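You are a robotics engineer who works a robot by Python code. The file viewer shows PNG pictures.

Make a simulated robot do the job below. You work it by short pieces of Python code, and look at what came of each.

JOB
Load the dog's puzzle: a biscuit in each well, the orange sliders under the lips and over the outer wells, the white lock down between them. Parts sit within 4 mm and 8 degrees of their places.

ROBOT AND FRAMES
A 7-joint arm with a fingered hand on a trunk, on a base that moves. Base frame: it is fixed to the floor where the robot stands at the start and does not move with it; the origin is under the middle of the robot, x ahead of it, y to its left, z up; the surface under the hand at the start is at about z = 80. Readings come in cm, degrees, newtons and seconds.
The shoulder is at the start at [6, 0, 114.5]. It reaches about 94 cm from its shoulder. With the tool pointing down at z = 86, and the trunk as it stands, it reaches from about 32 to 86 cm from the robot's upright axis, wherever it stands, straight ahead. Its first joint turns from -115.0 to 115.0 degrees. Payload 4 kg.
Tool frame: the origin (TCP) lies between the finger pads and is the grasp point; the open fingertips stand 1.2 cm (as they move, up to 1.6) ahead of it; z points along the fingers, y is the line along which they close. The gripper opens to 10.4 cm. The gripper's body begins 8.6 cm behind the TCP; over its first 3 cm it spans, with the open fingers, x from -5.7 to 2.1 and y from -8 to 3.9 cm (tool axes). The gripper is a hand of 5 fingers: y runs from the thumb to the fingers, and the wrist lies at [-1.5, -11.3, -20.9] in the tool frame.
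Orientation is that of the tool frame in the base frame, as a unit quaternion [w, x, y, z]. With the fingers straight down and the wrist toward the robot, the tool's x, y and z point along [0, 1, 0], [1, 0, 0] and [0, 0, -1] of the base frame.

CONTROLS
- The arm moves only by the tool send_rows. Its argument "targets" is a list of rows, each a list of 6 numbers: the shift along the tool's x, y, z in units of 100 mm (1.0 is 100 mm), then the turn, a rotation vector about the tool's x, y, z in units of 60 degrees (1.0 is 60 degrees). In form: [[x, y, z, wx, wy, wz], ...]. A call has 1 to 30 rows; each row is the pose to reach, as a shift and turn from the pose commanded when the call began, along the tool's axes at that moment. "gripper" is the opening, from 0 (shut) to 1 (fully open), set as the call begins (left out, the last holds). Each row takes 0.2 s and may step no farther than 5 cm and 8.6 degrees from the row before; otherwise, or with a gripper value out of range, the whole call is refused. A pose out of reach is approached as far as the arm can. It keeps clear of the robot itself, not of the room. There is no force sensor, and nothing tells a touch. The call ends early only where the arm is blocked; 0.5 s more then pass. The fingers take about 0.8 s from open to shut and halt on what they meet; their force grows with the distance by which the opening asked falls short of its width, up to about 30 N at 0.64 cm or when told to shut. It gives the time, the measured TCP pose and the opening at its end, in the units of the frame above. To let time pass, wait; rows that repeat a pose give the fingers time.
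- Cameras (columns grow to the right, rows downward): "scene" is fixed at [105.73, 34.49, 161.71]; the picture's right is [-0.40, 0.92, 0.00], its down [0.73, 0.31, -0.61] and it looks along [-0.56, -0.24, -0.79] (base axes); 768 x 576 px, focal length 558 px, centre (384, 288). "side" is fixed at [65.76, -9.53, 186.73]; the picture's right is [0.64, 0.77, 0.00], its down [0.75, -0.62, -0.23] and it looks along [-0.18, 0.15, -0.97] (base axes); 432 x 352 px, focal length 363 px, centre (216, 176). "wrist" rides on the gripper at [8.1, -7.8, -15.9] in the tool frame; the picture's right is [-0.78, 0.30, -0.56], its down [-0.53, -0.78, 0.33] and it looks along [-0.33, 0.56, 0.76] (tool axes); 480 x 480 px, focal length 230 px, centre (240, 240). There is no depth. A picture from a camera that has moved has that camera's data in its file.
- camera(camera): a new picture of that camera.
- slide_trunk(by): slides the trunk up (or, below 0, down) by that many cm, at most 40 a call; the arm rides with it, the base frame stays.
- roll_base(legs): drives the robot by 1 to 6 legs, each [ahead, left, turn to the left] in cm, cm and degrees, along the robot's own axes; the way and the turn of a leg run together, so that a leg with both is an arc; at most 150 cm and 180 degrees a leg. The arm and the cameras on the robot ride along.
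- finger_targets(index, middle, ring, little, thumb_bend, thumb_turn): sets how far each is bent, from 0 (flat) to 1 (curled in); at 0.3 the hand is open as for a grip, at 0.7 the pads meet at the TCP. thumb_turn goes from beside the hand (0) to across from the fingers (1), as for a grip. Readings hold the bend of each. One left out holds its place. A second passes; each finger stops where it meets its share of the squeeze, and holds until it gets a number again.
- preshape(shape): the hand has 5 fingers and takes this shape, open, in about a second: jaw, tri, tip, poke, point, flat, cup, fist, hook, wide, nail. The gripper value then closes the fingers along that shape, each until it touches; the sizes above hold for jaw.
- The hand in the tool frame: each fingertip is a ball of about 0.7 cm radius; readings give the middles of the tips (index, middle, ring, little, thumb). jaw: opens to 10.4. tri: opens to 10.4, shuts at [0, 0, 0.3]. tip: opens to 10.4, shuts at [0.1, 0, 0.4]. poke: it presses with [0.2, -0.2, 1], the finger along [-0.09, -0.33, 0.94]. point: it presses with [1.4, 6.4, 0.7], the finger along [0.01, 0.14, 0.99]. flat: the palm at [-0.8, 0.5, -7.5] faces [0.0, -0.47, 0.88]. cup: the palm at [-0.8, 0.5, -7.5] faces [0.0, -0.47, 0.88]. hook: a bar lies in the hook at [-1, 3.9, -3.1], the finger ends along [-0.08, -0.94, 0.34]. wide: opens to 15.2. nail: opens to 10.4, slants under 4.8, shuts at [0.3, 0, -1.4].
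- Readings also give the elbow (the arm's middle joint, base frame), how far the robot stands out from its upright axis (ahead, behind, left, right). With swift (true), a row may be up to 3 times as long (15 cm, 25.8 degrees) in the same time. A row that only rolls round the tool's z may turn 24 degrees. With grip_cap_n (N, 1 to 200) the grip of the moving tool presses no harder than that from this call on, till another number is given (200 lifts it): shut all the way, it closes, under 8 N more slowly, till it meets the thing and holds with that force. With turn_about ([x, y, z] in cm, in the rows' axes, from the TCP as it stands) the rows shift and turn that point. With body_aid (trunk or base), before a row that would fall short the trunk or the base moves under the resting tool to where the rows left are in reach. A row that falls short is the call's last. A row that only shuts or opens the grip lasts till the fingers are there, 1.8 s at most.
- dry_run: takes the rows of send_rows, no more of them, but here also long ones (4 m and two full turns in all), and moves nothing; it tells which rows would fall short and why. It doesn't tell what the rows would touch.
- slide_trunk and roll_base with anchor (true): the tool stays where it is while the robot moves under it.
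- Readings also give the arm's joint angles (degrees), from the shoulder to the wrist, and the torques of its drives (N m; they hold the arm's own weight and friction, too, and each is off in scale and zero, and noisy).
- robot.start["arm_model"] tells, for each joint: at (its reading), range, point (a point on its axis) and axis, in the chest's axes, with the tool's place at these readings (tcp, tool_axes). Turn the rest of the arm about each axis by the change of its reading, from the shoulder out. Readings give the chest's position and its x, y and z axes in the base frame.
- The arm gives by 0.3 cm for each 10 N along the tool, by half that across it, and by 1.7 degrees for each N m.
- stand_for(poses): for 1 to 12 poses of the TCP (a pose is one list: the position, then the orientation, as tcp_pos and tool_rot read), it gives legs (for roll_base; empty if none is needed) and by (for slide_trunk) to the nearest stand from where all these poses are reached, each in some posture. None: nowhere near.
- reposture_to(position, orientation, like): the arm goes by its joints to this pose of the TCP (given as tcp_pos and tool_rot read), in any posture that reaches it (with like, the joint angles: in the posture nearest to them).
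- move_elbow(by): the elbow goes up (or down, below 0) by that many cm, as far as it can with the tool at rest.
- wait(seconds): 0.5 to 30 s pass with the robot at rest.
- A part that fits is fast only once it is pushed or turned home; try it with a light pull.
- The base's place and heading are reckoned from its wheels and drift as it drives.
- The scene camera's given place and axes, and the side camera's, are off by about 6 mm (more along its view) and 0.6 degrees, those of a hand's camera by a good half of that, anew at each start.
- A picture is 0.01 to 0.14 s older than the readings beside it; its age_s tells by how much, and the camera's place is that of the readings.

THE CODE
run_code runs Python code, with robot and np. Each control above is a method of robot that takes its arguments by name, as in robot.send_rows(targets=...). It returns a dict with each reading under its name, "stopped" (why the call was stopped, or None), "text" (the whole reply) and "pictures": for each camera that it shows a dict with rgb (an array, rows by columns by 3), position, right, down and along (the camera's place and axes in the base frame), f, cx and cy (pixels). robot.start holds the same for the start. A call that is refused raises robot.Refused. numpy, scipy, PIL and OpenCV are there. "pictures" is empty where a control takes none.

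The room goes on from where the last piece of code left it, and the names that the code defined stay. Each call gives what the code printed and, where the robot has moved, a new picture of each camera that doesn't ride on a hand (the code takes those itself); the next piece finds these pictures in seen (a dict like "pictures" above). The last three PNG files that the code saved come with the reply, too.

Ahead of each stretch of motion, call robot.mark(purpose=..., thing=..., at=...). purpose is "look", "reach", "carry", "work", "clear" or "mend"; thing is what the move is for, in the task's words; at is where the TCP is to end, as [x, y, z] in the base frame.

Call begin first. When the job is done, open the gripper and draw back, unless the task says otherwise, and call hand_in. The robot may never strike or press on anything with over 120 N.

Request:
begin()

```text
The code runs in /workdir/runs/start0.
clock: 0.0
tcp_pos: [44.36, -18.45, 107.45]
tool_rot: [0.0, 0.707, 0.707, 0.0]
finger_gap: 10.4
shape: jaw
bend: [0.3, 0.3, 0.3, 0.3, 0.3, 0.97]
fingertips: [[0.54, 5.82, 0.33], [-1.09, 5.98, 0.45], [-2.79, 5.86, 0.05], [-4.25, 5.68, -1.94], [-0.02, -5.86, 0.09]]
joint angles: [36.0, 8.6, -0.3, 117.7, 45.0, 30.3, -71.1]
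joint torques: [-0.01, -9.27, 0.24, -7.27, 0.34, -0.32, -0.12]
elbow: [10.3, -2.99, 149.09]
trunk travel left (down, up): [-72.5, 26.5]
robot x, y, heading: [-0.25, -0.02, -0.2]
stands out: [52.0, 27.6, 27.6, 27.6]
chest position: [0.1, 0.02, 114.56]
chest axes: [[1.0, 0.0, -0.0008], [0.0, 1.0, -0.0001], [0.0008, 0.0001, 1.0]]
at 0 s; pictures: scene, side
```

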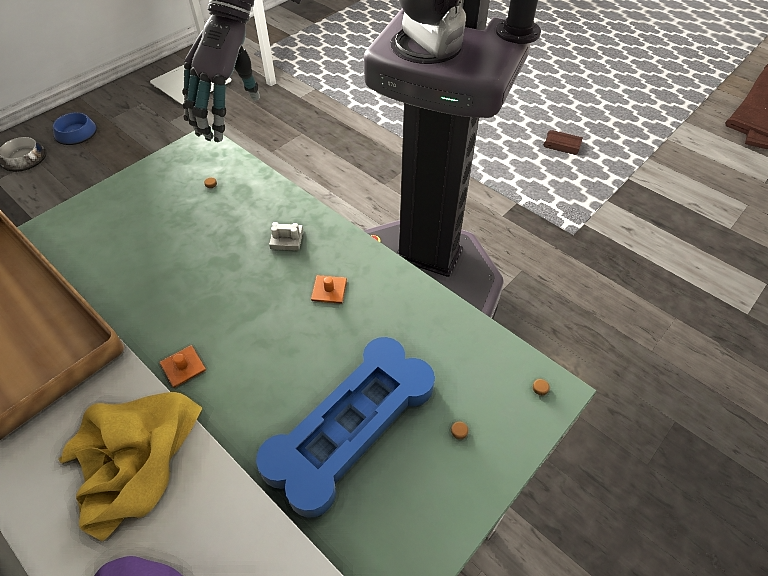

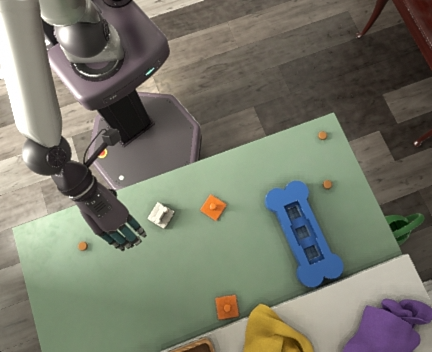

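```python
from PIL import Image
import cv2
print(robot.start.keys())
print(robot.start['arm_model'])
P0=robot.start['pictures']
for k,v in P0.items(): print(k,{a:b for a,b in v.items() if a!='rgb'})
def crop(p,box,s,name):
    im=Image.fromarray(p['rgb']).crop(box)
    im=im.resize((im.width*s,im.height*s),Image.BICUBIC); im.save(name)
crop(P0['scene'],(240,320,480,530),5,'a.png')
crop(P0['scene'],(140,160,380,400),5,'b.png')
w=robot.camera(camera='wrist')
W0=w['pictures']['wrist']
print({a:b for a,b in W0.items() if a!='rgb'})
crop(W0,(0,0,480,480),2,'c.png')
```

```text
dict_keys(['stopped', 'text', 'clock', 'tcp_pos', 'tool_rot', 'finger_gap', 'shape', 'bend', 'fingertips', 'joint angles', 'joint torques', 'elbow', 'trunk travel left (down, up)', 'robot x, y, heading', 'stands out', 'chest position', 'chest axes', 'pictures', 'arm_model'])
{'at': [36.0, 8.58, -0.3, 117.66, 44.96, 30.31, -71.14], 'range': [[-112.0, 112.0], [-18.0, 155.0], [-147.0, 147.0], [2.0, 152.0], [-164.0, 164.0], [-115.0, 115.0], [-172.0, 172.0]], 'point': [[5.92, -0.01, -9.98], [5.91, -0.01, 0.02], [7.17, -0.93, 10.4], [10.11, -3.08, 34.63], [17.39, -8.44, 28.01], [32.86, -19.81, 13.95], [37.08, -19.81, 8.36]], 'axis': [[0.0008, 0.0001, -1.0], [0.5877, 0.8091, 0.0006], [0.1199, -0.0878, 0.9889], [0.592, 0.806, -0.0002], [0.6502, -0.4777, -0.5907], [0.7554, 0.3233, 0.57], [0.6024, -0.0002, -0.7982]], 'slides': [False, False, False, False, False, False, False], 'tcp': [44.23, -18.31, -6.96], 'tool_axes': [[0.0001, 1.0, -0.0002], [1.0, -0.0001, 0.0007], [0.0007, -0.0002, -1.0]]}
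scene {'position': array([105.73,  34.49, 161.71]), 'right': array([-0.3955,  0.9185,  0.    ]), 'down': array([ 0.7261,  0.3126, -0.6124]), 'along': array([-0.5625, -0.2422, -0.7905]), 'f': 557.5, 'cx': 384.0, 'cy': 288.0, 'age_s': 0.033}
wrist {'position': array([ 36.43, -10.15, 123.31]), 'right': array([ 0.2965, -0.7765,  0.5561]), 'down': array([-0.7768, -0.5347, -0.3326]), 'along': array([ 0.5556, -0.3334, -0.7617]), 'f': 229.7, 'cx': 240.0, 'cy': 240.0, 'age_s': 0.025}
side {'position': array([ 65.76,  -9.53, 186.73]), 'right': array([0.6387, 0.7695, 0.    ]), 'down': array([ 0.7482, -0.621 , -0.2336]), 'along': array([-0.1797,  0.1492, -0.9723]), 'f': 363.1, 'cx': 216.0, 'cy': 176.0, 'age_s': 0.025}
{'position': array([ 36.43, -10.15, 123.31]), 'right': array([ 0.2965, -0.7765,  0.5561]), 'down': array([-0.7768, -0.5347, -0.3326]), 'along': array([ 0.5556, -0.3334, -0.7617]), 'f': 229.7, 'cx': 240.0, 'cy': 240.0, 'age_s': 0.025}
at 0 s; pictures: a.png, b.png, c.png
```

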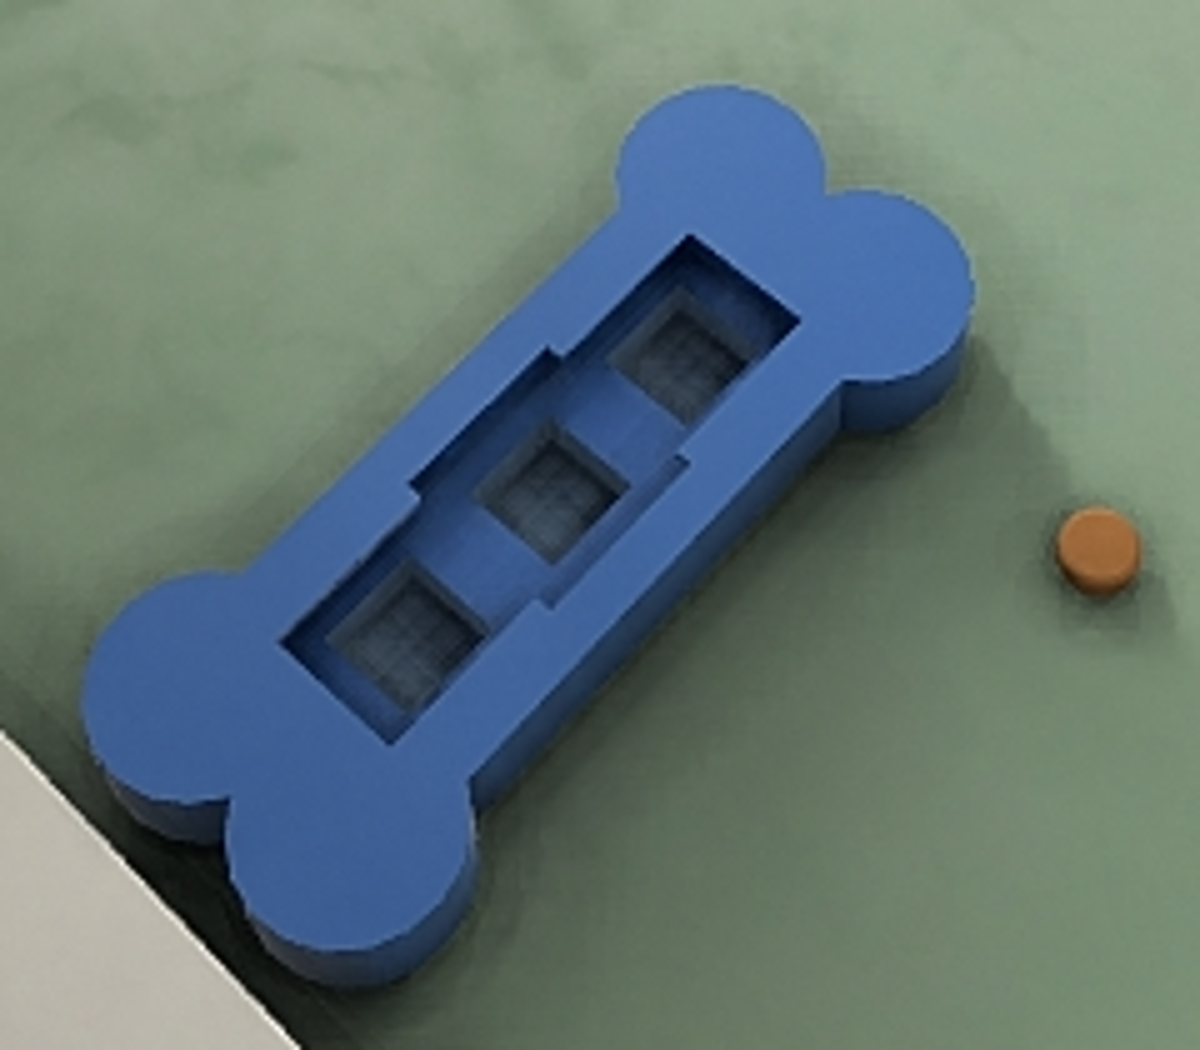

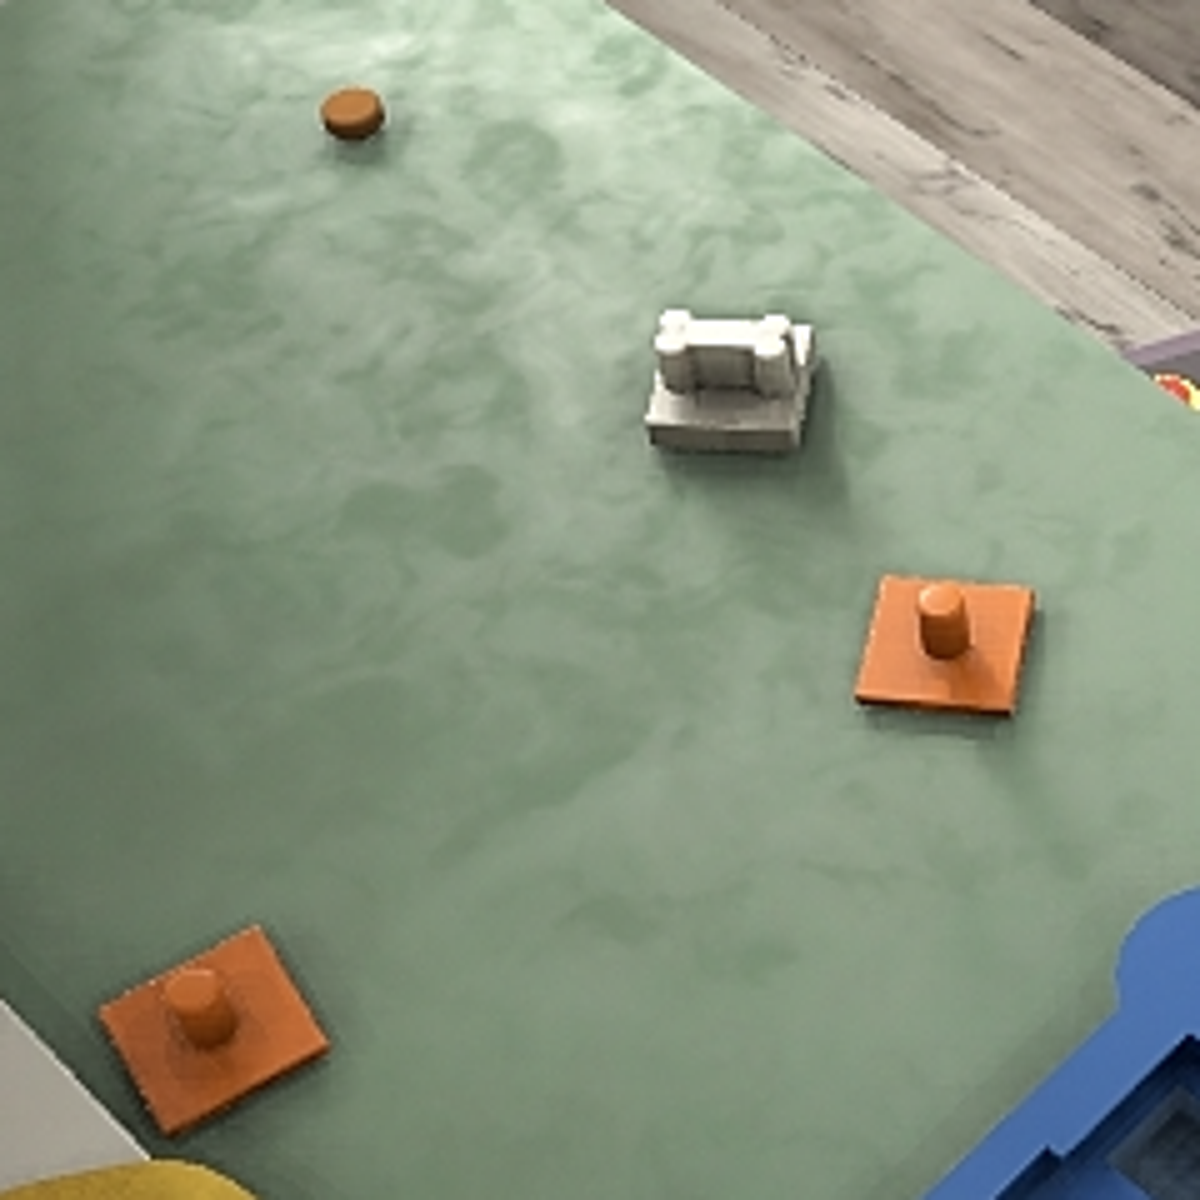

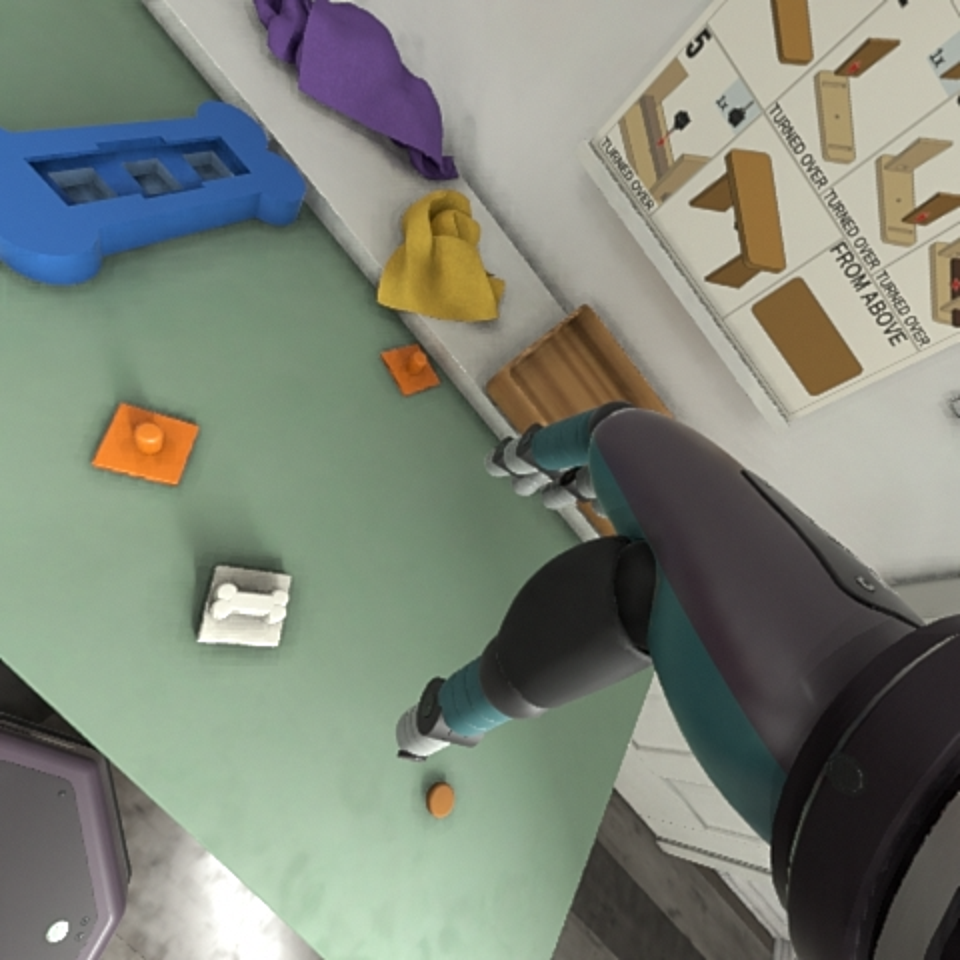

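```python
from scipy.spatial.transform import Rotation as Rot
from PIL import ImageDraw
def avg(cam,n=6):
    ps=[robot.camera(camera=cam)['pictures'][cam] for i in range(n)]
    p=dict(ps[0]); p['rgb']=np.clip(np.mean([q['rgb'].astype(float) for q in ps],0)+.5,0,255).astype(np.uint8)
    print(cam,'noise',np.std(ps[0]['rgb'].astype(float)-ps[1]['rgb']))
    return p
S0=avg('scene');D0=avg('side');W0=avg('wrist')
def zoom(p,box,s,name=None,gamma=1.0,marks=None,step=10):
    x0,y0,x1,y1=box
    im=Image.fromarray((255*(p['rgb']/255.)**gamma).astype(np.uint8)).crop(box)
    im=im.resize((im.width*s,im.height*s),Image.BICUBIC)
    d=ImageDraw.Draw(im)
    for x in range((x0//step+1)*step,x1,step):
        d.line([((x-x0)*s,0),((x-x0)*s,8)],fill=(255,255,0)); d.text(((x-x0)*s+2,8),str(x),fill=(255,255,0))
    for y in range((y0//step+1)*step,y1,step):
        d.line([(0,(y-y0)*s),(8,(y-y0)*s)],fill=(255,255,0)); d.text((10,(y-y0)*s-5),str(y),fill=(255,255,0))
    if marks is not None:
        for m in marks:
            m=np.atleast_2d(m)
            pts=[((u-x0)*s,(v-y0)*s) for u,v in m]
            if len(pts)==1:
                u,v=pts[0]; d.line([(u-5,v),(u+5,v)],fill=(255,0,0)); d.line([(u,v-5),(u,v+5)],fill=(255,0,0))
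            else: d.line(pts,fill=(255,0,0))
    if name: im.save(name)
    return im
zoom(S0,(290,355,410,475),10,'a.png',0.7)
zoom(D0,(250,120,370,300),7,'b.png',0.7)
zoom(W0,(0,40,160,150),8,'c.png',0.7)
```

```text
scene noise 1.08739768231102
side noise 1.1010254146630516
wrist noise 2.8432258409820506
at 0 s; pictures: a.png, b.png, c.png
```

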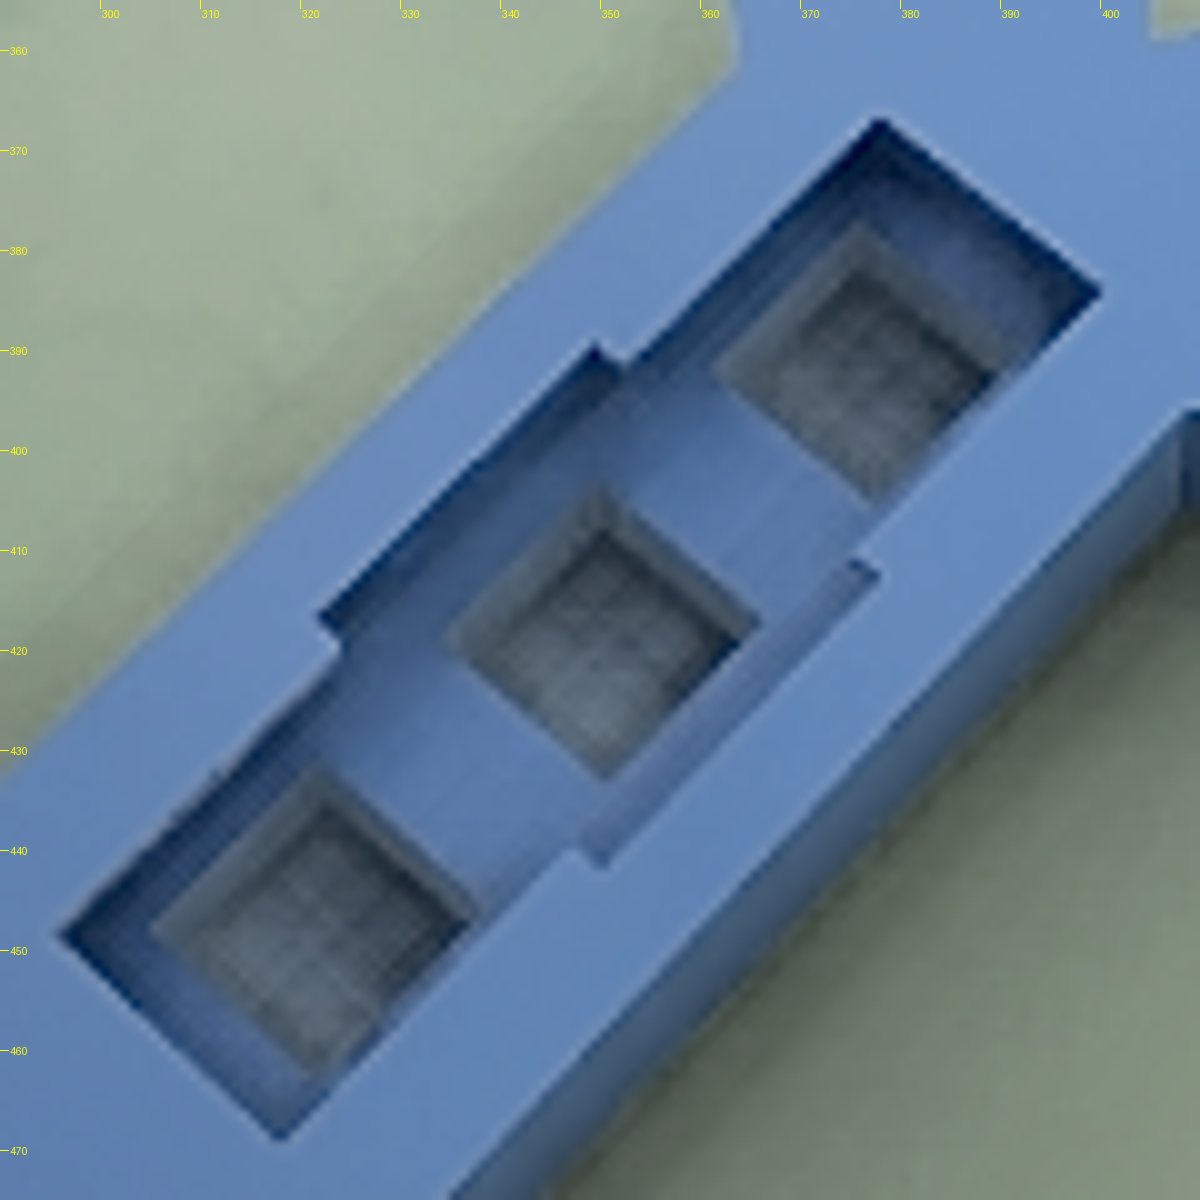

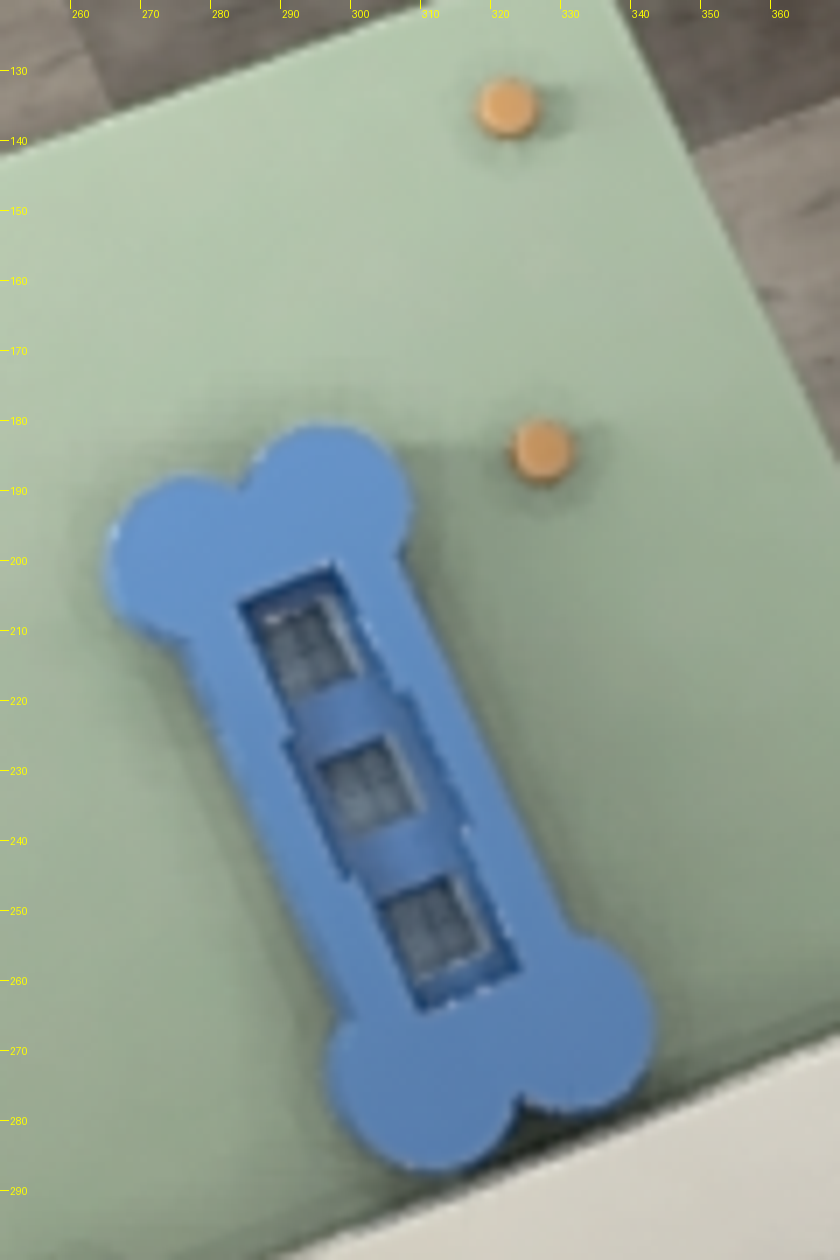

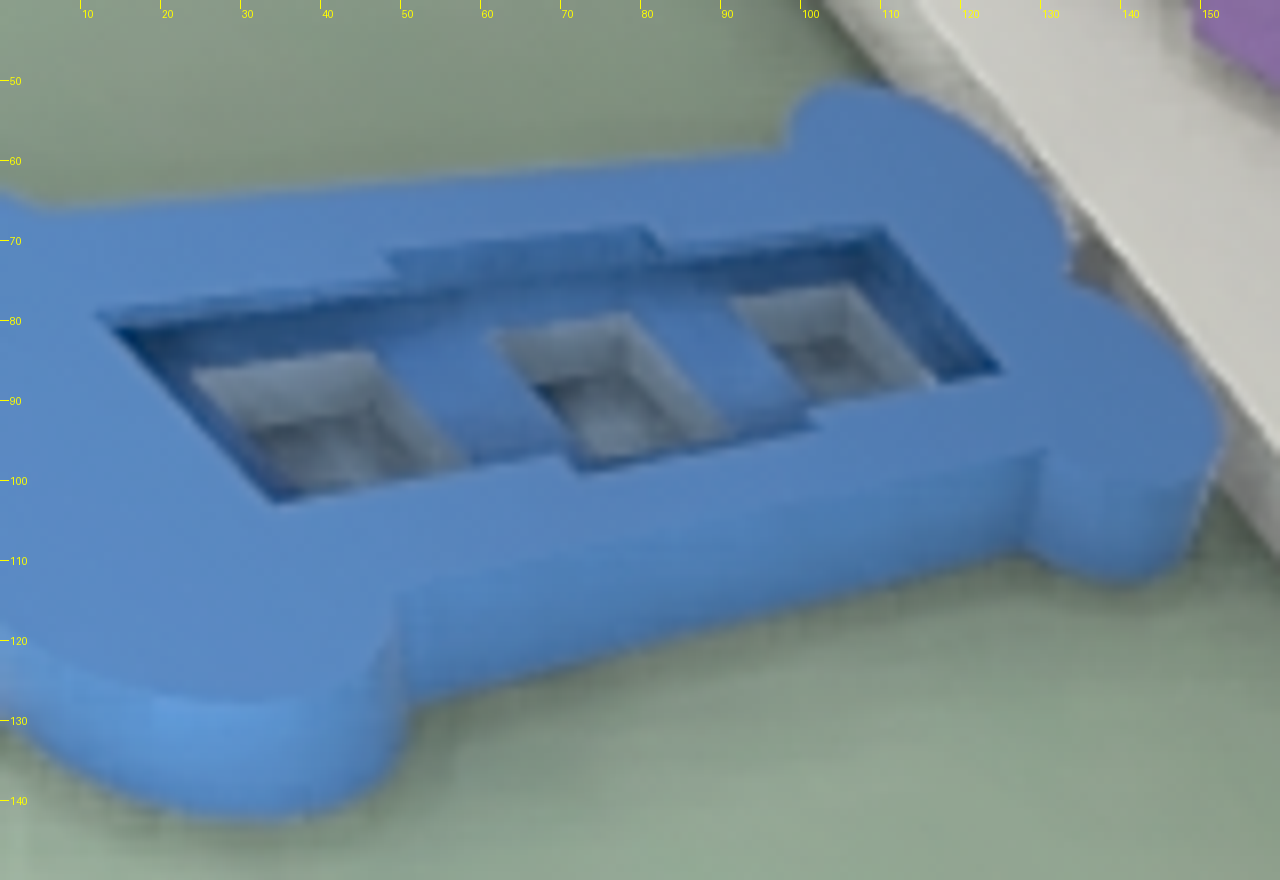

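```python
def sheet(ims,name,cols=2):
    w=max(i.width for i in ims);h=max(i.height for i in ims)
    rows=(len(ims)+cols-1)//cols
    o=Image.new('RGB',(w*cols,h*rows))
    for k,i in enumerate(ims): o.paste(i,((k%cols)*w,(k//cols)*h))
    o.save(name)
sheet([zoom(S0,(260,210,310,260),12),zoom(S0,(305,265,355,315),12),zoom(S0,(157,340,207,390),12),zoom(S0,(185,160,235,210),12)],'a.png')
sheet([zoom(W0,(95,277,155,337),10),zoom(W0,(43,192,103,252),10),zoom(W0,(180,160,230,210),12),zoom(W0,(195,375,245,425),12)],'b.png')
sheet([zoom(D0,(140,195,180,235),12),zoom(D0,(194,187,234,227),12),zoom(D0,(207,287,247,327),12),zoom(D0,(63,226,103,266),12),zoom(S0,(440,410,480,450),12),zoom(S0,(520,367,560,407),12)],'c.png',3)
```

```text
at 0 s; pictures: a.png, b.png, c.png
```

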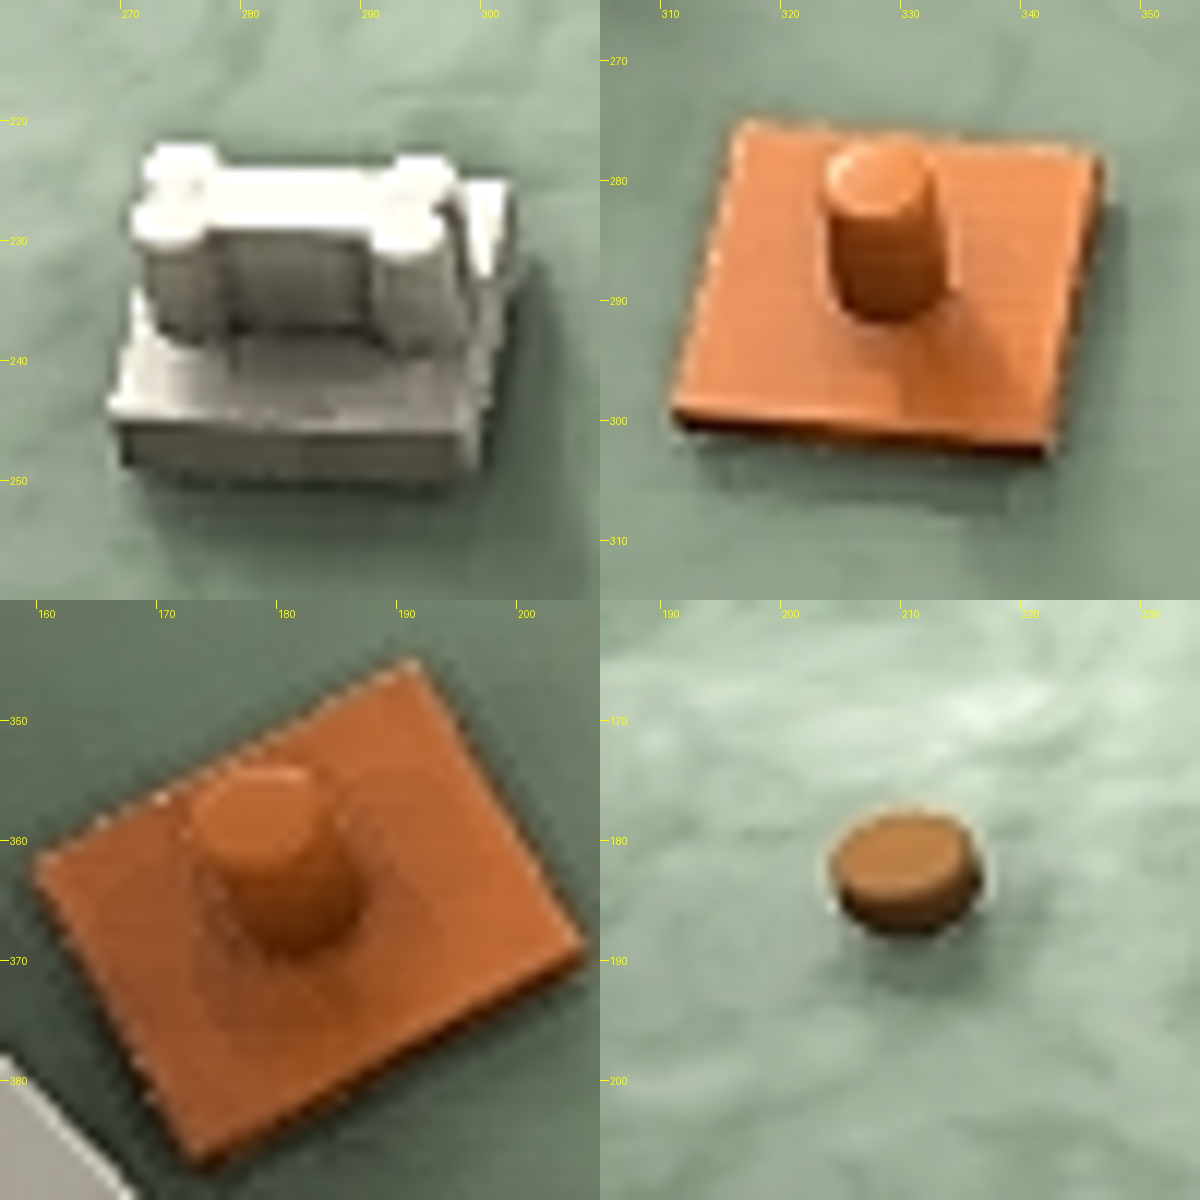

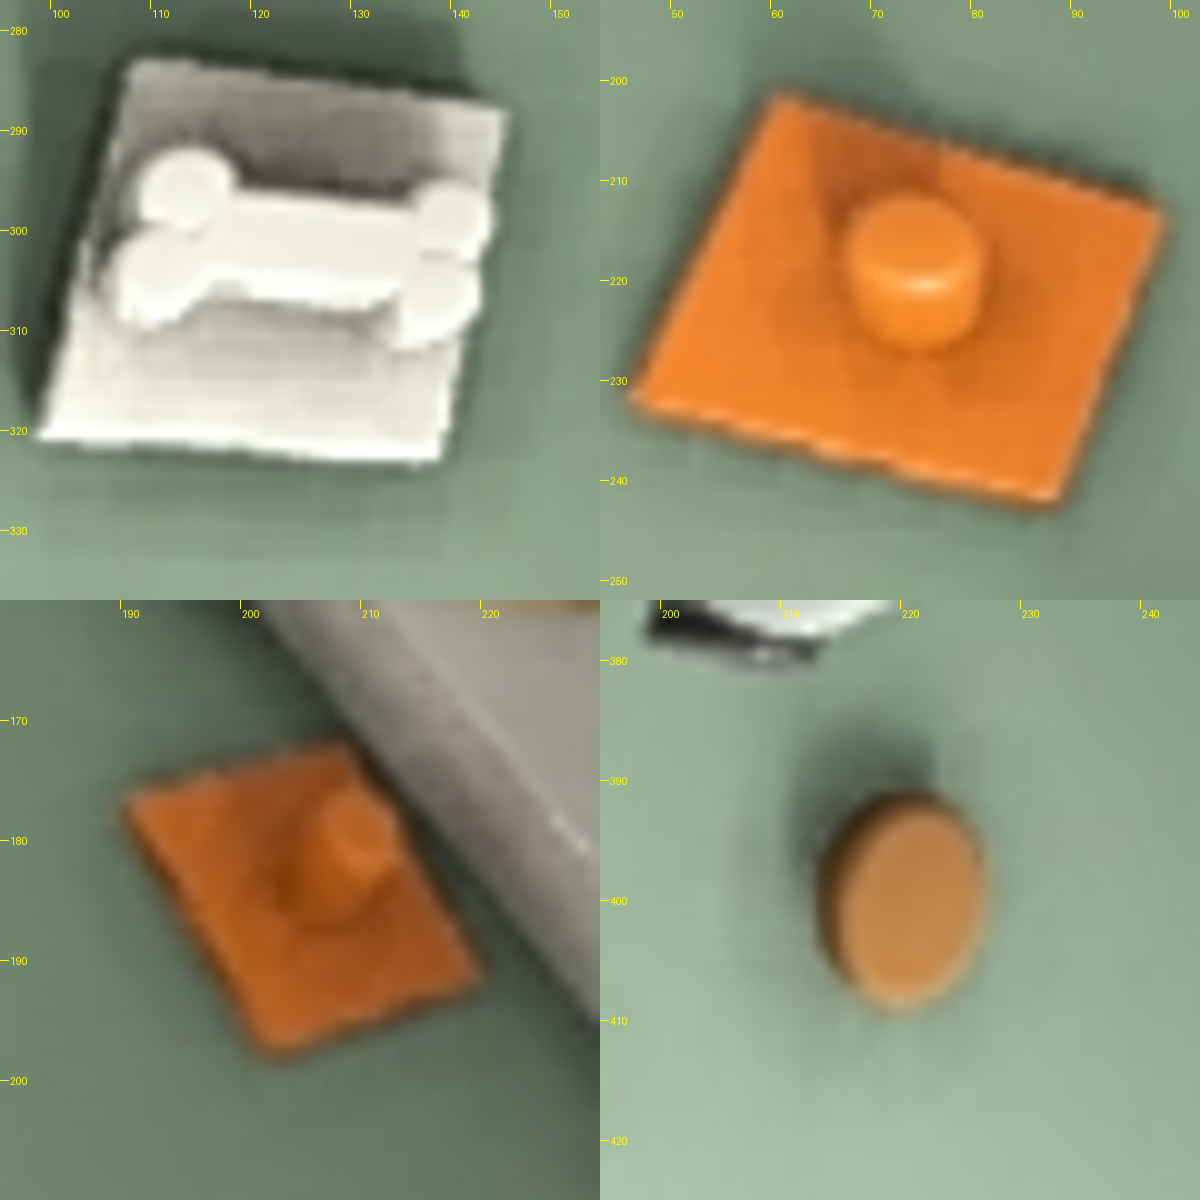

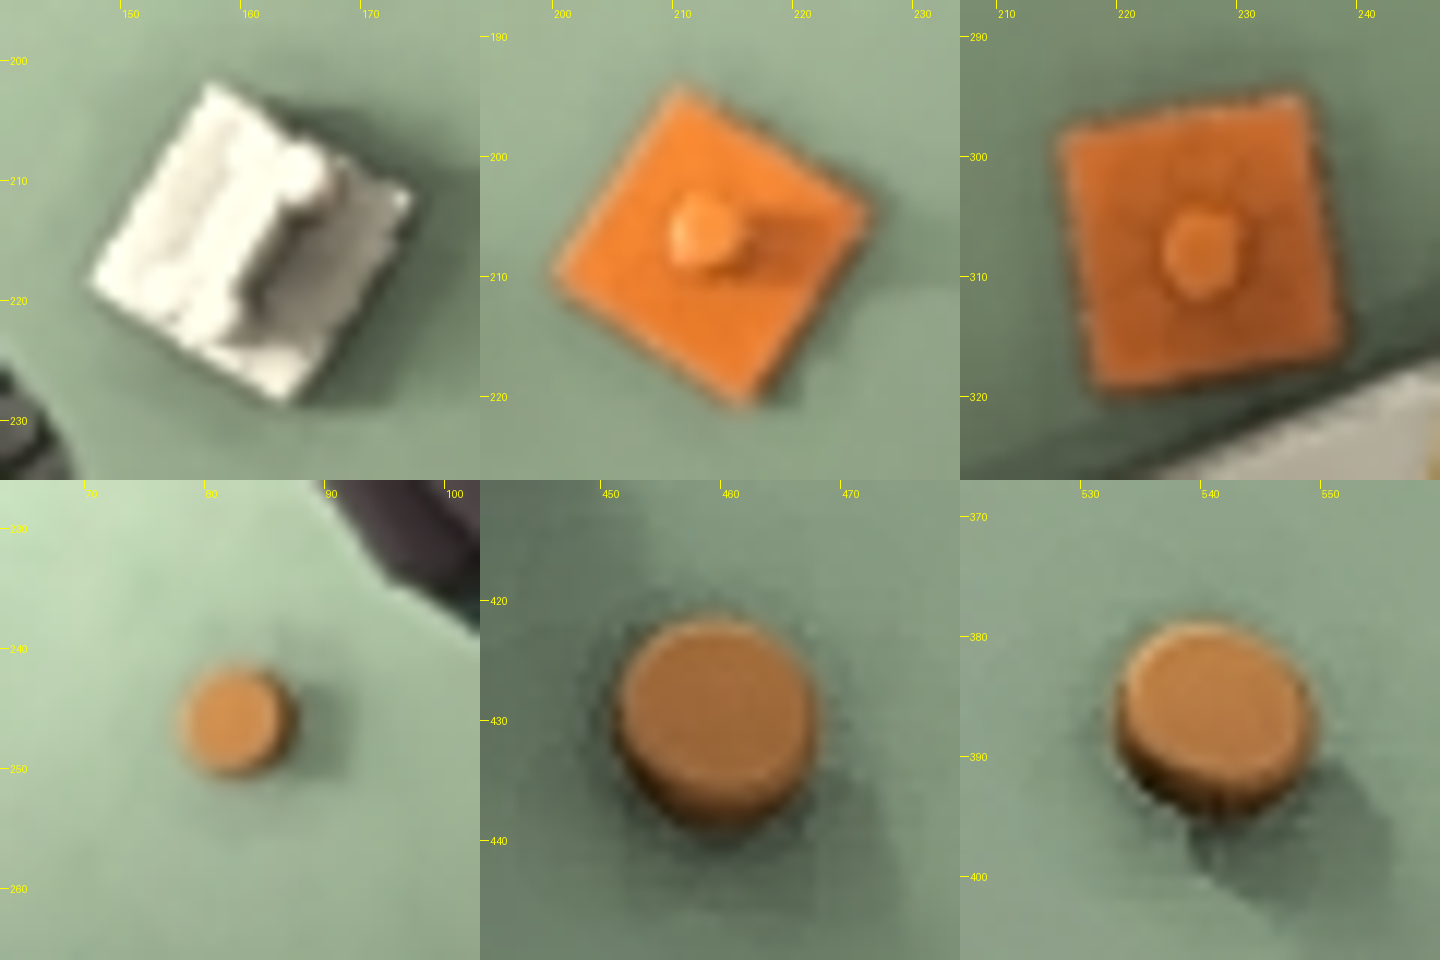

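```python
from scipy.optimize import least_squares
def camR(p): return np.array([p['right'],p['down'],p['along']]).T
def adj(p,d,wrist=False):
    q=dict(p); R=camR(p); u,s,vt=np.linalg.svd(R);R=u@vt
    q['position']=p['position']+R@d[:3]
    R=R@Rot.from_rotvec(np.radians(d[3:6])).as_matrix()
    q['right'],q['down'],q['along']=R.T
    return q
def proj(p,X):
    X=np.asarray(X,float); c=(X-p['position'])@camR(p)
    return np.stack([p['cx']+p['f']*c[...,0]/c[...,2],p['cy']+p['f']*c[...,1]/c[...,2]],-1)
def ray(p,uv):
    d=camR(p)@np.array([(uv[0]-p['cx'])/p['f'],(uv[1]-p['cy'])/p['f'],1]);return d/np.linalg.norm(d)
def onz(p,uv,z):
    d=ray(p,uv);return p['position']+d*(z-p['position'][2])/d[2]
def Z(o,s): return lambda x,y:(o[0]+x/s,o[1]+y/s)
s=Z((290,355),10);d=Z((250,120),7);w=Z((0,40),8)
def loc(P,n,u,v,z):
    a=np.radians(P[n+'a']);return np.array([P[n+'x']+u*np.cos(a)-v*np.sin(a),P[n+'y']+u*np.sin(a)+v*np.cos(a),z])
ch=lambda i,j:(lambda P:loc(P,'p',i*P['L'],j*P['Wl'],P['zt']+P['H']))
op=lambda i,j:(lambda P:loc(P,'p',i*P['Lo'],j*P['Wo'],P['zt']+P['H']))
oi=lambda i,j:(lambda P:loc(P,'p',i*P['Lo'],j*P['Wl'],P['zt']+P['H']))
we=lambda k,i,j:(lambda P:loc(P,'p',k*P['sp']+i*P['wh'],j*P['wh'],P['zt']+P['Hf']))
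sl=lambda n,i,j,top=1:(lambda P:loc(P,n,i*P['su'],j*P['sv'],P['zt']+P['sh']*top))
kn=lambda n:(lambda P:loc(P,n,0,0,P['zt']+P['kh']))
lk=lambda i,j,top=1:(lambda P:loc(P,'l',i*P['lu'],j*P['lv'],P['zt']+P['lh']*top))
lkn=lambda i,j:(lambda P:loc(P,'l',i*P['bu'],j*P['bv'],P['zt']+P['lH']))
bi=lambda n:(lambda P:np.array([P[n+'x'],P[n+'y'],P['zt']+P['bh']]))
OBS=[]
def add(c,f,uv,sig=0.4): OBS.append((c,f,np.array(uv,float),sig))
for f,uv in [(ch(-1,-1),(879,116)),(ch(-1,1),(1103,291)),(ch(1,-1),(56,932)),(ch(1,1),(279,1143)),(op(-1,-1),(596,341)),(op(-1,1),(882,575)),(op(1,-1),(316,617)),(op(1,1),(602,871)),(oi(-1,-1),(626,366)),(oi(1,-1),(344,645)),(oi(1,1),(572,846)),
  (we(0,-1,-1),(601,482)),(we(0,-1,1),(762,622)),(we(0,1,-1),(444,637)),(we(0,1,1),(606,783)),(we(-1,-1,-1),(861,222)),(we(-1,1,-1),(712,369)),(we(-1,1,1),(876,505)),(we(1,-1,-1),(319,762)),(we(1,-1,1),(481,912)),(we(1,1,-1),(148,930))]: add('S0',f,s(*uv),.3)
for f,uv in [(ch(-1,-1),(237,603)),(ch(-1,1),(333,562)),(ch(1,-1),(421,1013)),(ch(1,1),(524,969))]: add('D0',f,d(*uv))
for f,uv in [(ch(-1,1),(95,314)),(ch(-1,-1),(275,504)),(ch(1,1),(882,226)),(ch(1,-1),(1004,373)),(op(-1,1),(385,252)),(op(1,1),(642,227)),(op(-1,-1),(580,474)),(op(1,-1),(825,425)),(we(0,-1,1),(487,331)),(we(0,1,1),(628,313)),(we(-1,-1,1),(192,370)),(we(-1,1,1),(372,349)),(we(1,-1,1),(730,297)),(we(1,1,1),(850,284))]: add('W0',f,w(*uv),.5)
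# slider A (near), u roughly toward scene camera
s=Z((305-50,265),12)
for f,uv in [(sl('A',-1,-1),(738,120)),(sl('A',-1,1),(1104,152)),(sl('A',1,-1),(670,405)),(sl('A',1,1),(1052,443)),(sl('A',1,-1,0),(675,430)),(sl('A',1,1,0),(1050,463)),(kn('A'),(878,179))]: add('S0',f,s(*uv))
w=Z((43-60,192),10)
for f,uv in [(sl('A',1,1),(775,90)),(sl('A',1,-1),(1168,210)),(sl('A',-1,1),(630,400)),(sl('A',-1,-1),(1058,500)),(kn('A'),(915,245))]: add('W0',f,w(*uv),.5)
d=Z((194-40,187),12)
for f,uv in [(sl('A',-1,1),(680,85)),(sl('A',1,1),(873,210)),(sl('A',-1,-1),(549,274)),(sl('A',1,-1),(745,410)),(kn('A'),(706,232))]: add('D0',f,d(*uv))
s=Z((157,340-50),12)
for f,uv in [(sl('B',-1,1),(413,657)),(sl('B',-1,-1),(32,866)),(sl('B',1,1),(587,945)),(sl('B',1,-1),(197,1158)),(kn('B'),(255,818))]: add('S0',f,s(*uv))
w=Z((180,160-50),12)
for f,uv in [(sl('B',-1,1),(122,797)),(sl('B',1,1),(342,741)),(sl('B',-1,-1),(270,1055)),(sl('B',1,-1),(486,980)),(kn('B'),(360,832))]: add('W0',f,w(*uv),.6)
d=Z((207-80,287),12)
for f,uv in [(sl('B',-1,-1),(1056,135)),(sl('B',-1,1),(1302,92)),(sl('B',1,-1),(1097,396)),(sl('B',1,1),(1346,351)),(kn('B'),(1201,253))]: add('D0',f,d(*uv))
s=Z((260,210),12)
for f,uv in [(lk(1,-1),(108,412)),(lk(1,1),(472,430)),(lk(-1,1),(511,180)),(lk(1,-1,0),(120,470)),(lk(1,1,0),(472,486)),(lkn(-1,-1),(182,168)),(lkn(1,-1),(170,220)),(lkn(-1,1),(420,180)),(lkn(1,1),(408,230))]: add('S0',f,s(*uv),.5)
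w=Z((95,277),10)
for f,uv in [(lk(1,1),(130,58)),(lk(1,-1),(508,108)),(lk(-1,1),(38,435)),(lk(-1,-1),(440,462)),(lkn(1,1),(187,188)),(lkn(-1,1),(160,275)),(lkn(1,-1),(450,220)),(lkn(-1,-1),(437,298))]: add('W0',f,w(*uv),.6)
d=Z((140,195),12)
for f,uv in [(lk(-1,1),(212,80)),(lk(1,1),(415,197)),(lk(-1,-1),(86,284)),(lk(1,-1),(287,404))]: add('D0',f,d(*uv))
add('S0',bi('b1'),(185+303/12,160+255/12));add('W0',bi('b1'),(195+312/12,375+308/12),.5);add('D0',bi('b1'),(63+232/12,226+240/12))
add('S0',bi('b2'),(440+237/12,410+226/12));add('D0',bi('b2'),(250+542/7,120+450/7))
add('S0',bi('b3'),(520+252/12,367+222/12));add('D0',bi('b3'),(250+508/7,120+106/7))
PICS={'S0':(S0,'S'),'D0':(D0,'D'),'W0':(W0,'W')}
PAR=dict(px=65,py=25,pa=-15,L=9,Wl=2.2,Lo=3,Wo=2.7,H=3,Hf=2,sp=6,wh=1.7,zt=80,Ax=47,Ay=4,Aa=20,Bx=72,By=-12,Ba=-20,su=2.7,sv=2.7,sh=.5,kh=3,lx=40,ly=-8,la=20,lu=2.8,lv=2.8,lh=1,lH=3.5,bu=.6,bv=2,bh=1,b1x=33,b1y=-30,b2x=62,b2y=36,b3x=50,b3y=45)
for c in 'SDW':
    for i in range(6): PAR[c+str(i)+'_']=0.
SIG={'S':[.5,.5,.9,.5,.5,.5],'D':[.5,.5,.9,.5,.5,.5],'W':[.3,.3,.4,.3,.3,.3]}
PRI=[(lambda P:(P['zt']-80)/1.0)]
def cam(p,c,P=None):
    P=P or PAR
    return adj(p,np.array([P[c+str(i)+'_'] for i in range(6)]))
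def fit(show=True):
    keys=list(PAR)
    def res(x):
        P=dict(zip(keys,x)); C={k:cam(p,c,P) for k,(p,c) in PICS.items()}
        r=[(proj(C[c],f(P))-uv)/sg for c,f,uv,sg in OBS]
        r+=[np.array([P[c+str(i)+'_']/SIG[c][i] for i in range(6)]) for c in SIG]
        r+=[np.atleast_1d(f(P)) for f in PRI]
        return np.concatenate(r)
    o=least_squares(res,[PAR[k] for k in keys],loss='soft_l1',f_scale=1.5)
    PAR.update(zip(keys,o.x)); sd=np.sqrt(np.diag(np.linalg.pinv(o.jac.T@o.jac)))
    if show:
        print('  '.join(f'{k}={v:.2f}±{e:.2f}' for k,v,e in zip(keys,o.x,sd)))
        r=o.fun[:2*len(OBS)].reshape(-1,2); print('rms',np.sqrt((r**2).mean()))
        for i,(ob,e) in enumerate(zip(OBS,r)):
            if np.abs(e).max()>2.5: print(i,ob[0],ob[2],e*ob[3])
fit()
```

```text
px=74.15±0.38  py=15.08±0.33  pa=-18.18±0.25  L=8.95±0.08  Wl=2.33±0.03  Lo=3.06±0.03  Wo=2.96±0.03  H=3.59±0.12  Hf=2.49±0.12  sp=6.06±0.06  wh=1.73±0.02  zt=79.69±0.49  Ax=51.79±0.31  Ay=0.09±0.29  Aa=17.01±0.42  Bx=75.87±0.39  By=-15.01±0.32  Ba=-27.73±1.08  su=2.80±0.04  sv=2.86±0.03  sh=0.56±0.09  kh=2.88±0.12  lx=43.68±0.31  ly=-13.34±0.31  la=19.82±0.47  lu=2.87±0.04  lv=2.91±0.04  lh=1.33±0.12  lH=3.54±0.11  bu=0.61±0.04  bv=1.93±0.04  bh=0.92±0.15  b1x=36.07±0.36  b1y=-36.36±0.44  b2x=68.55±0.38  b2y=30.85±0.41  b3x=56.36±0.37  b3y=40.53±0.48  S0_=-0.06±0.38  S1_=0.01±0.39  S2_=0.69±0.70  S3_=0.02±0.19  S4_=-0.07±0.18  S5_=0.12±0.22  D0_=-0.02±0.42  D1_=-0.32±0.47  D2_=-0.80±0.64  D3_=0.30±0.27  D4_=-0.34±0.24  D5_=0.32±0.23  W0_=0.03±0.27  W1_=-0.06±0.29  W2_=0.13±0.33  W3_=0.06±0.19  W4_=-0.16±0.20  W5_=-0.01±0.20
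rms 11.27355958690247
56 S0 [191.41666667 344.75      ] [14.49480397 22.91156772]
57 S0 [159.66666667 362.16666667] [ 30.20546427 -17.39563887]
58 S0 [205.91666667 368.75      ] [-31.21540249  18.12218051]
59 S0 [173.41666667 386.5       ] [-14.2087931 -23.6150746]
63 W0 [202.5        197.91666667] [1.56132968 0.02966774]
at 0 s; pictures: none, as the robot has not moved
```

```python
for i,f in zip(range(56,60),[sl('B',-1,-1),sl('B',1,-1),sl('B',-1,1),sl('B',1,1)]): OBS[i]=(OBS[i][0],f)+OBS[i][2:]
fit()
Sc=cam(S0,'S');Dc=cam(D0,'D');Wc=cam(W0,'W')
def rectify(p,c,a,z,half,res=40):
    n=int(2*half[0]*res);m=int(2*half[1]*res)
    u,v=np.meshgrid((np.arange(n)+.5)/res-half[0],half[1]-(np.arange(m)+.5)/res)
    a=np.radians(a);X=np.stack([c[0]+u*np.cos(a)-v*np.sin(a),c[1]+u*np.sin(a)+v*np.cos(a),np.full_like(u,z)],-1)
    q=(proj(p,X)-.5).astype(np.float32)
    im=Image.fromarray(cv2.remap(p['rgb'],q[...,0],q[...,1],cv2.INTER_CUBIC))
    d=ImageDraw.Draw(im)
    for i in range(-int(half[0]),int(half[0])+1):
        for j in range(-int(half[1]),int(half[1])+1):
            x=(i+half[0])*res;y=(half[1]-j)*res;k=4 if i==0 and j==0 else 1
            d.line([(x-k,y),(x+k,y)],fill=(255,255,0));d.line([(x,y-k),(x,y+k)],fill=(255,255,0))
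    return im
P=PAR
sheet([rectify(c,(P[n+'x'],P[n+'y']),P[n+'a'],P['zt']+h,(4,4),50) for n,h in [('A',P['sh']),('B',P['sh']),('l',P['lh'])] for c in (Sc,Dc,Wc)],'a.png',3)
sheet([rectify(c,(60,0),0,P['zt'],(50,60),6) for c in (Sc,Dc)],'b.png',2)
# shelf edge height
def tri(obs):
    A=np.zeros((3,3));b=np.zeros(3)
    for p,uv in obs:
        d=ray(p,uv);M=np.eye(3)-np.outer(d,d);A+=M;b+=M@p['position']
    return np.linalg.solve(A,b)
for z in (80,82,84,86,88,90):
    print(z,[onz(Sc,uv,z)[:2].round(1) for uv in [(140,360),(300,531)]],[onz(Dc,uv,z)[:2].round(1) for uv in [(240,319.8),(370,267.5)]])
```

```text
px=74.13±0.38  py=15.09±0.33  pa=-18.16±0.25  L=8.94±0.08  Wl=2.33±0.03  Lo=3.06±0.03  Wo=2.96±0.03  H=3.55±0.12  Hf=2.45±0.12  sp=6.06±0.06  wh=1.73±0.02  zt=79.75±0.48  Ax=51.76±0.31  Ay=0.10±0.29  Aa=17.07±0.41  Bx=75.84±0.39  By=-14.96±0.32  Ba=-30.68±0.46  su=2.85±0.03  sv=2.88±0.03  sh=0.51±0.09  kh=2.84±0.11  lx=43.66±0.31  ly=-13.32±0.31  la=19.84±0.47  lu=2.88±0.04  lv=2.91±0.04  lh=1.29±0.11  lH=3.50±0.10  bu=0.61±0.04  bv=1.93±0.04  bh=0.89±0.15  b1x=36.06±0.36  b1y=-36.34±0.44  b2x=68.52±0.37  b2y=30.85±0.41  b3x=56.33±0.36  b3y=40.53±0.48  S0_=-0.08±0.37  S1_=0.04±0.38  S2_=0.72±0.69  S3_=0.05±0.16  S4_=-0.06±0.18  S5_=0.09±0.21  D0_=-0.01±0.41  D1_=-0.31±0.46  D2_=-0.78±0.64  D3_=0.32±0.27  D4_=-0.35±0.24  D5_=0.32±0.23  W0_=0.03±0.27  W1_=-0.05±0.29  W2_=0.10±0.32  W3_=0.06±0.19  W4_=-0.17±0.19  W5_=-0.01±0.20
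rms 0.5370251078278286
80 [array([ 77.7, -22.3]), array([91.1, 15.4])] [array([ 80.7, -14.4]), array([93.9, 23.4])]
82 [array([ 78.4, -20.9]), array([91.4, 15.8])] [array([ 80.4, -14.3]), array([93.4, 22.8])]
84 [array([ 79.1, -19.5]), array([91.8, 16.3])] [array([ 80.1, -14.2]), array([92.9, 22.2])]
86 [array([ 79.8, -18.1]), array([92.1, 16.8])] [array([ 79.9, -14.1]), array([92.3, 21.6])]
88 [array([ 80.4, -16.7]), array([92.5, 17.2])] [array([ 79.6, -14. ]), array([91.8, 20.9])]
90 [array([ 81.1, -15.3]), array([92.8, 17.7])] [array([ 79.3, -13.9]), array([91.3, 20.3])]
at 0 s; pictures: a.png, b.png
```

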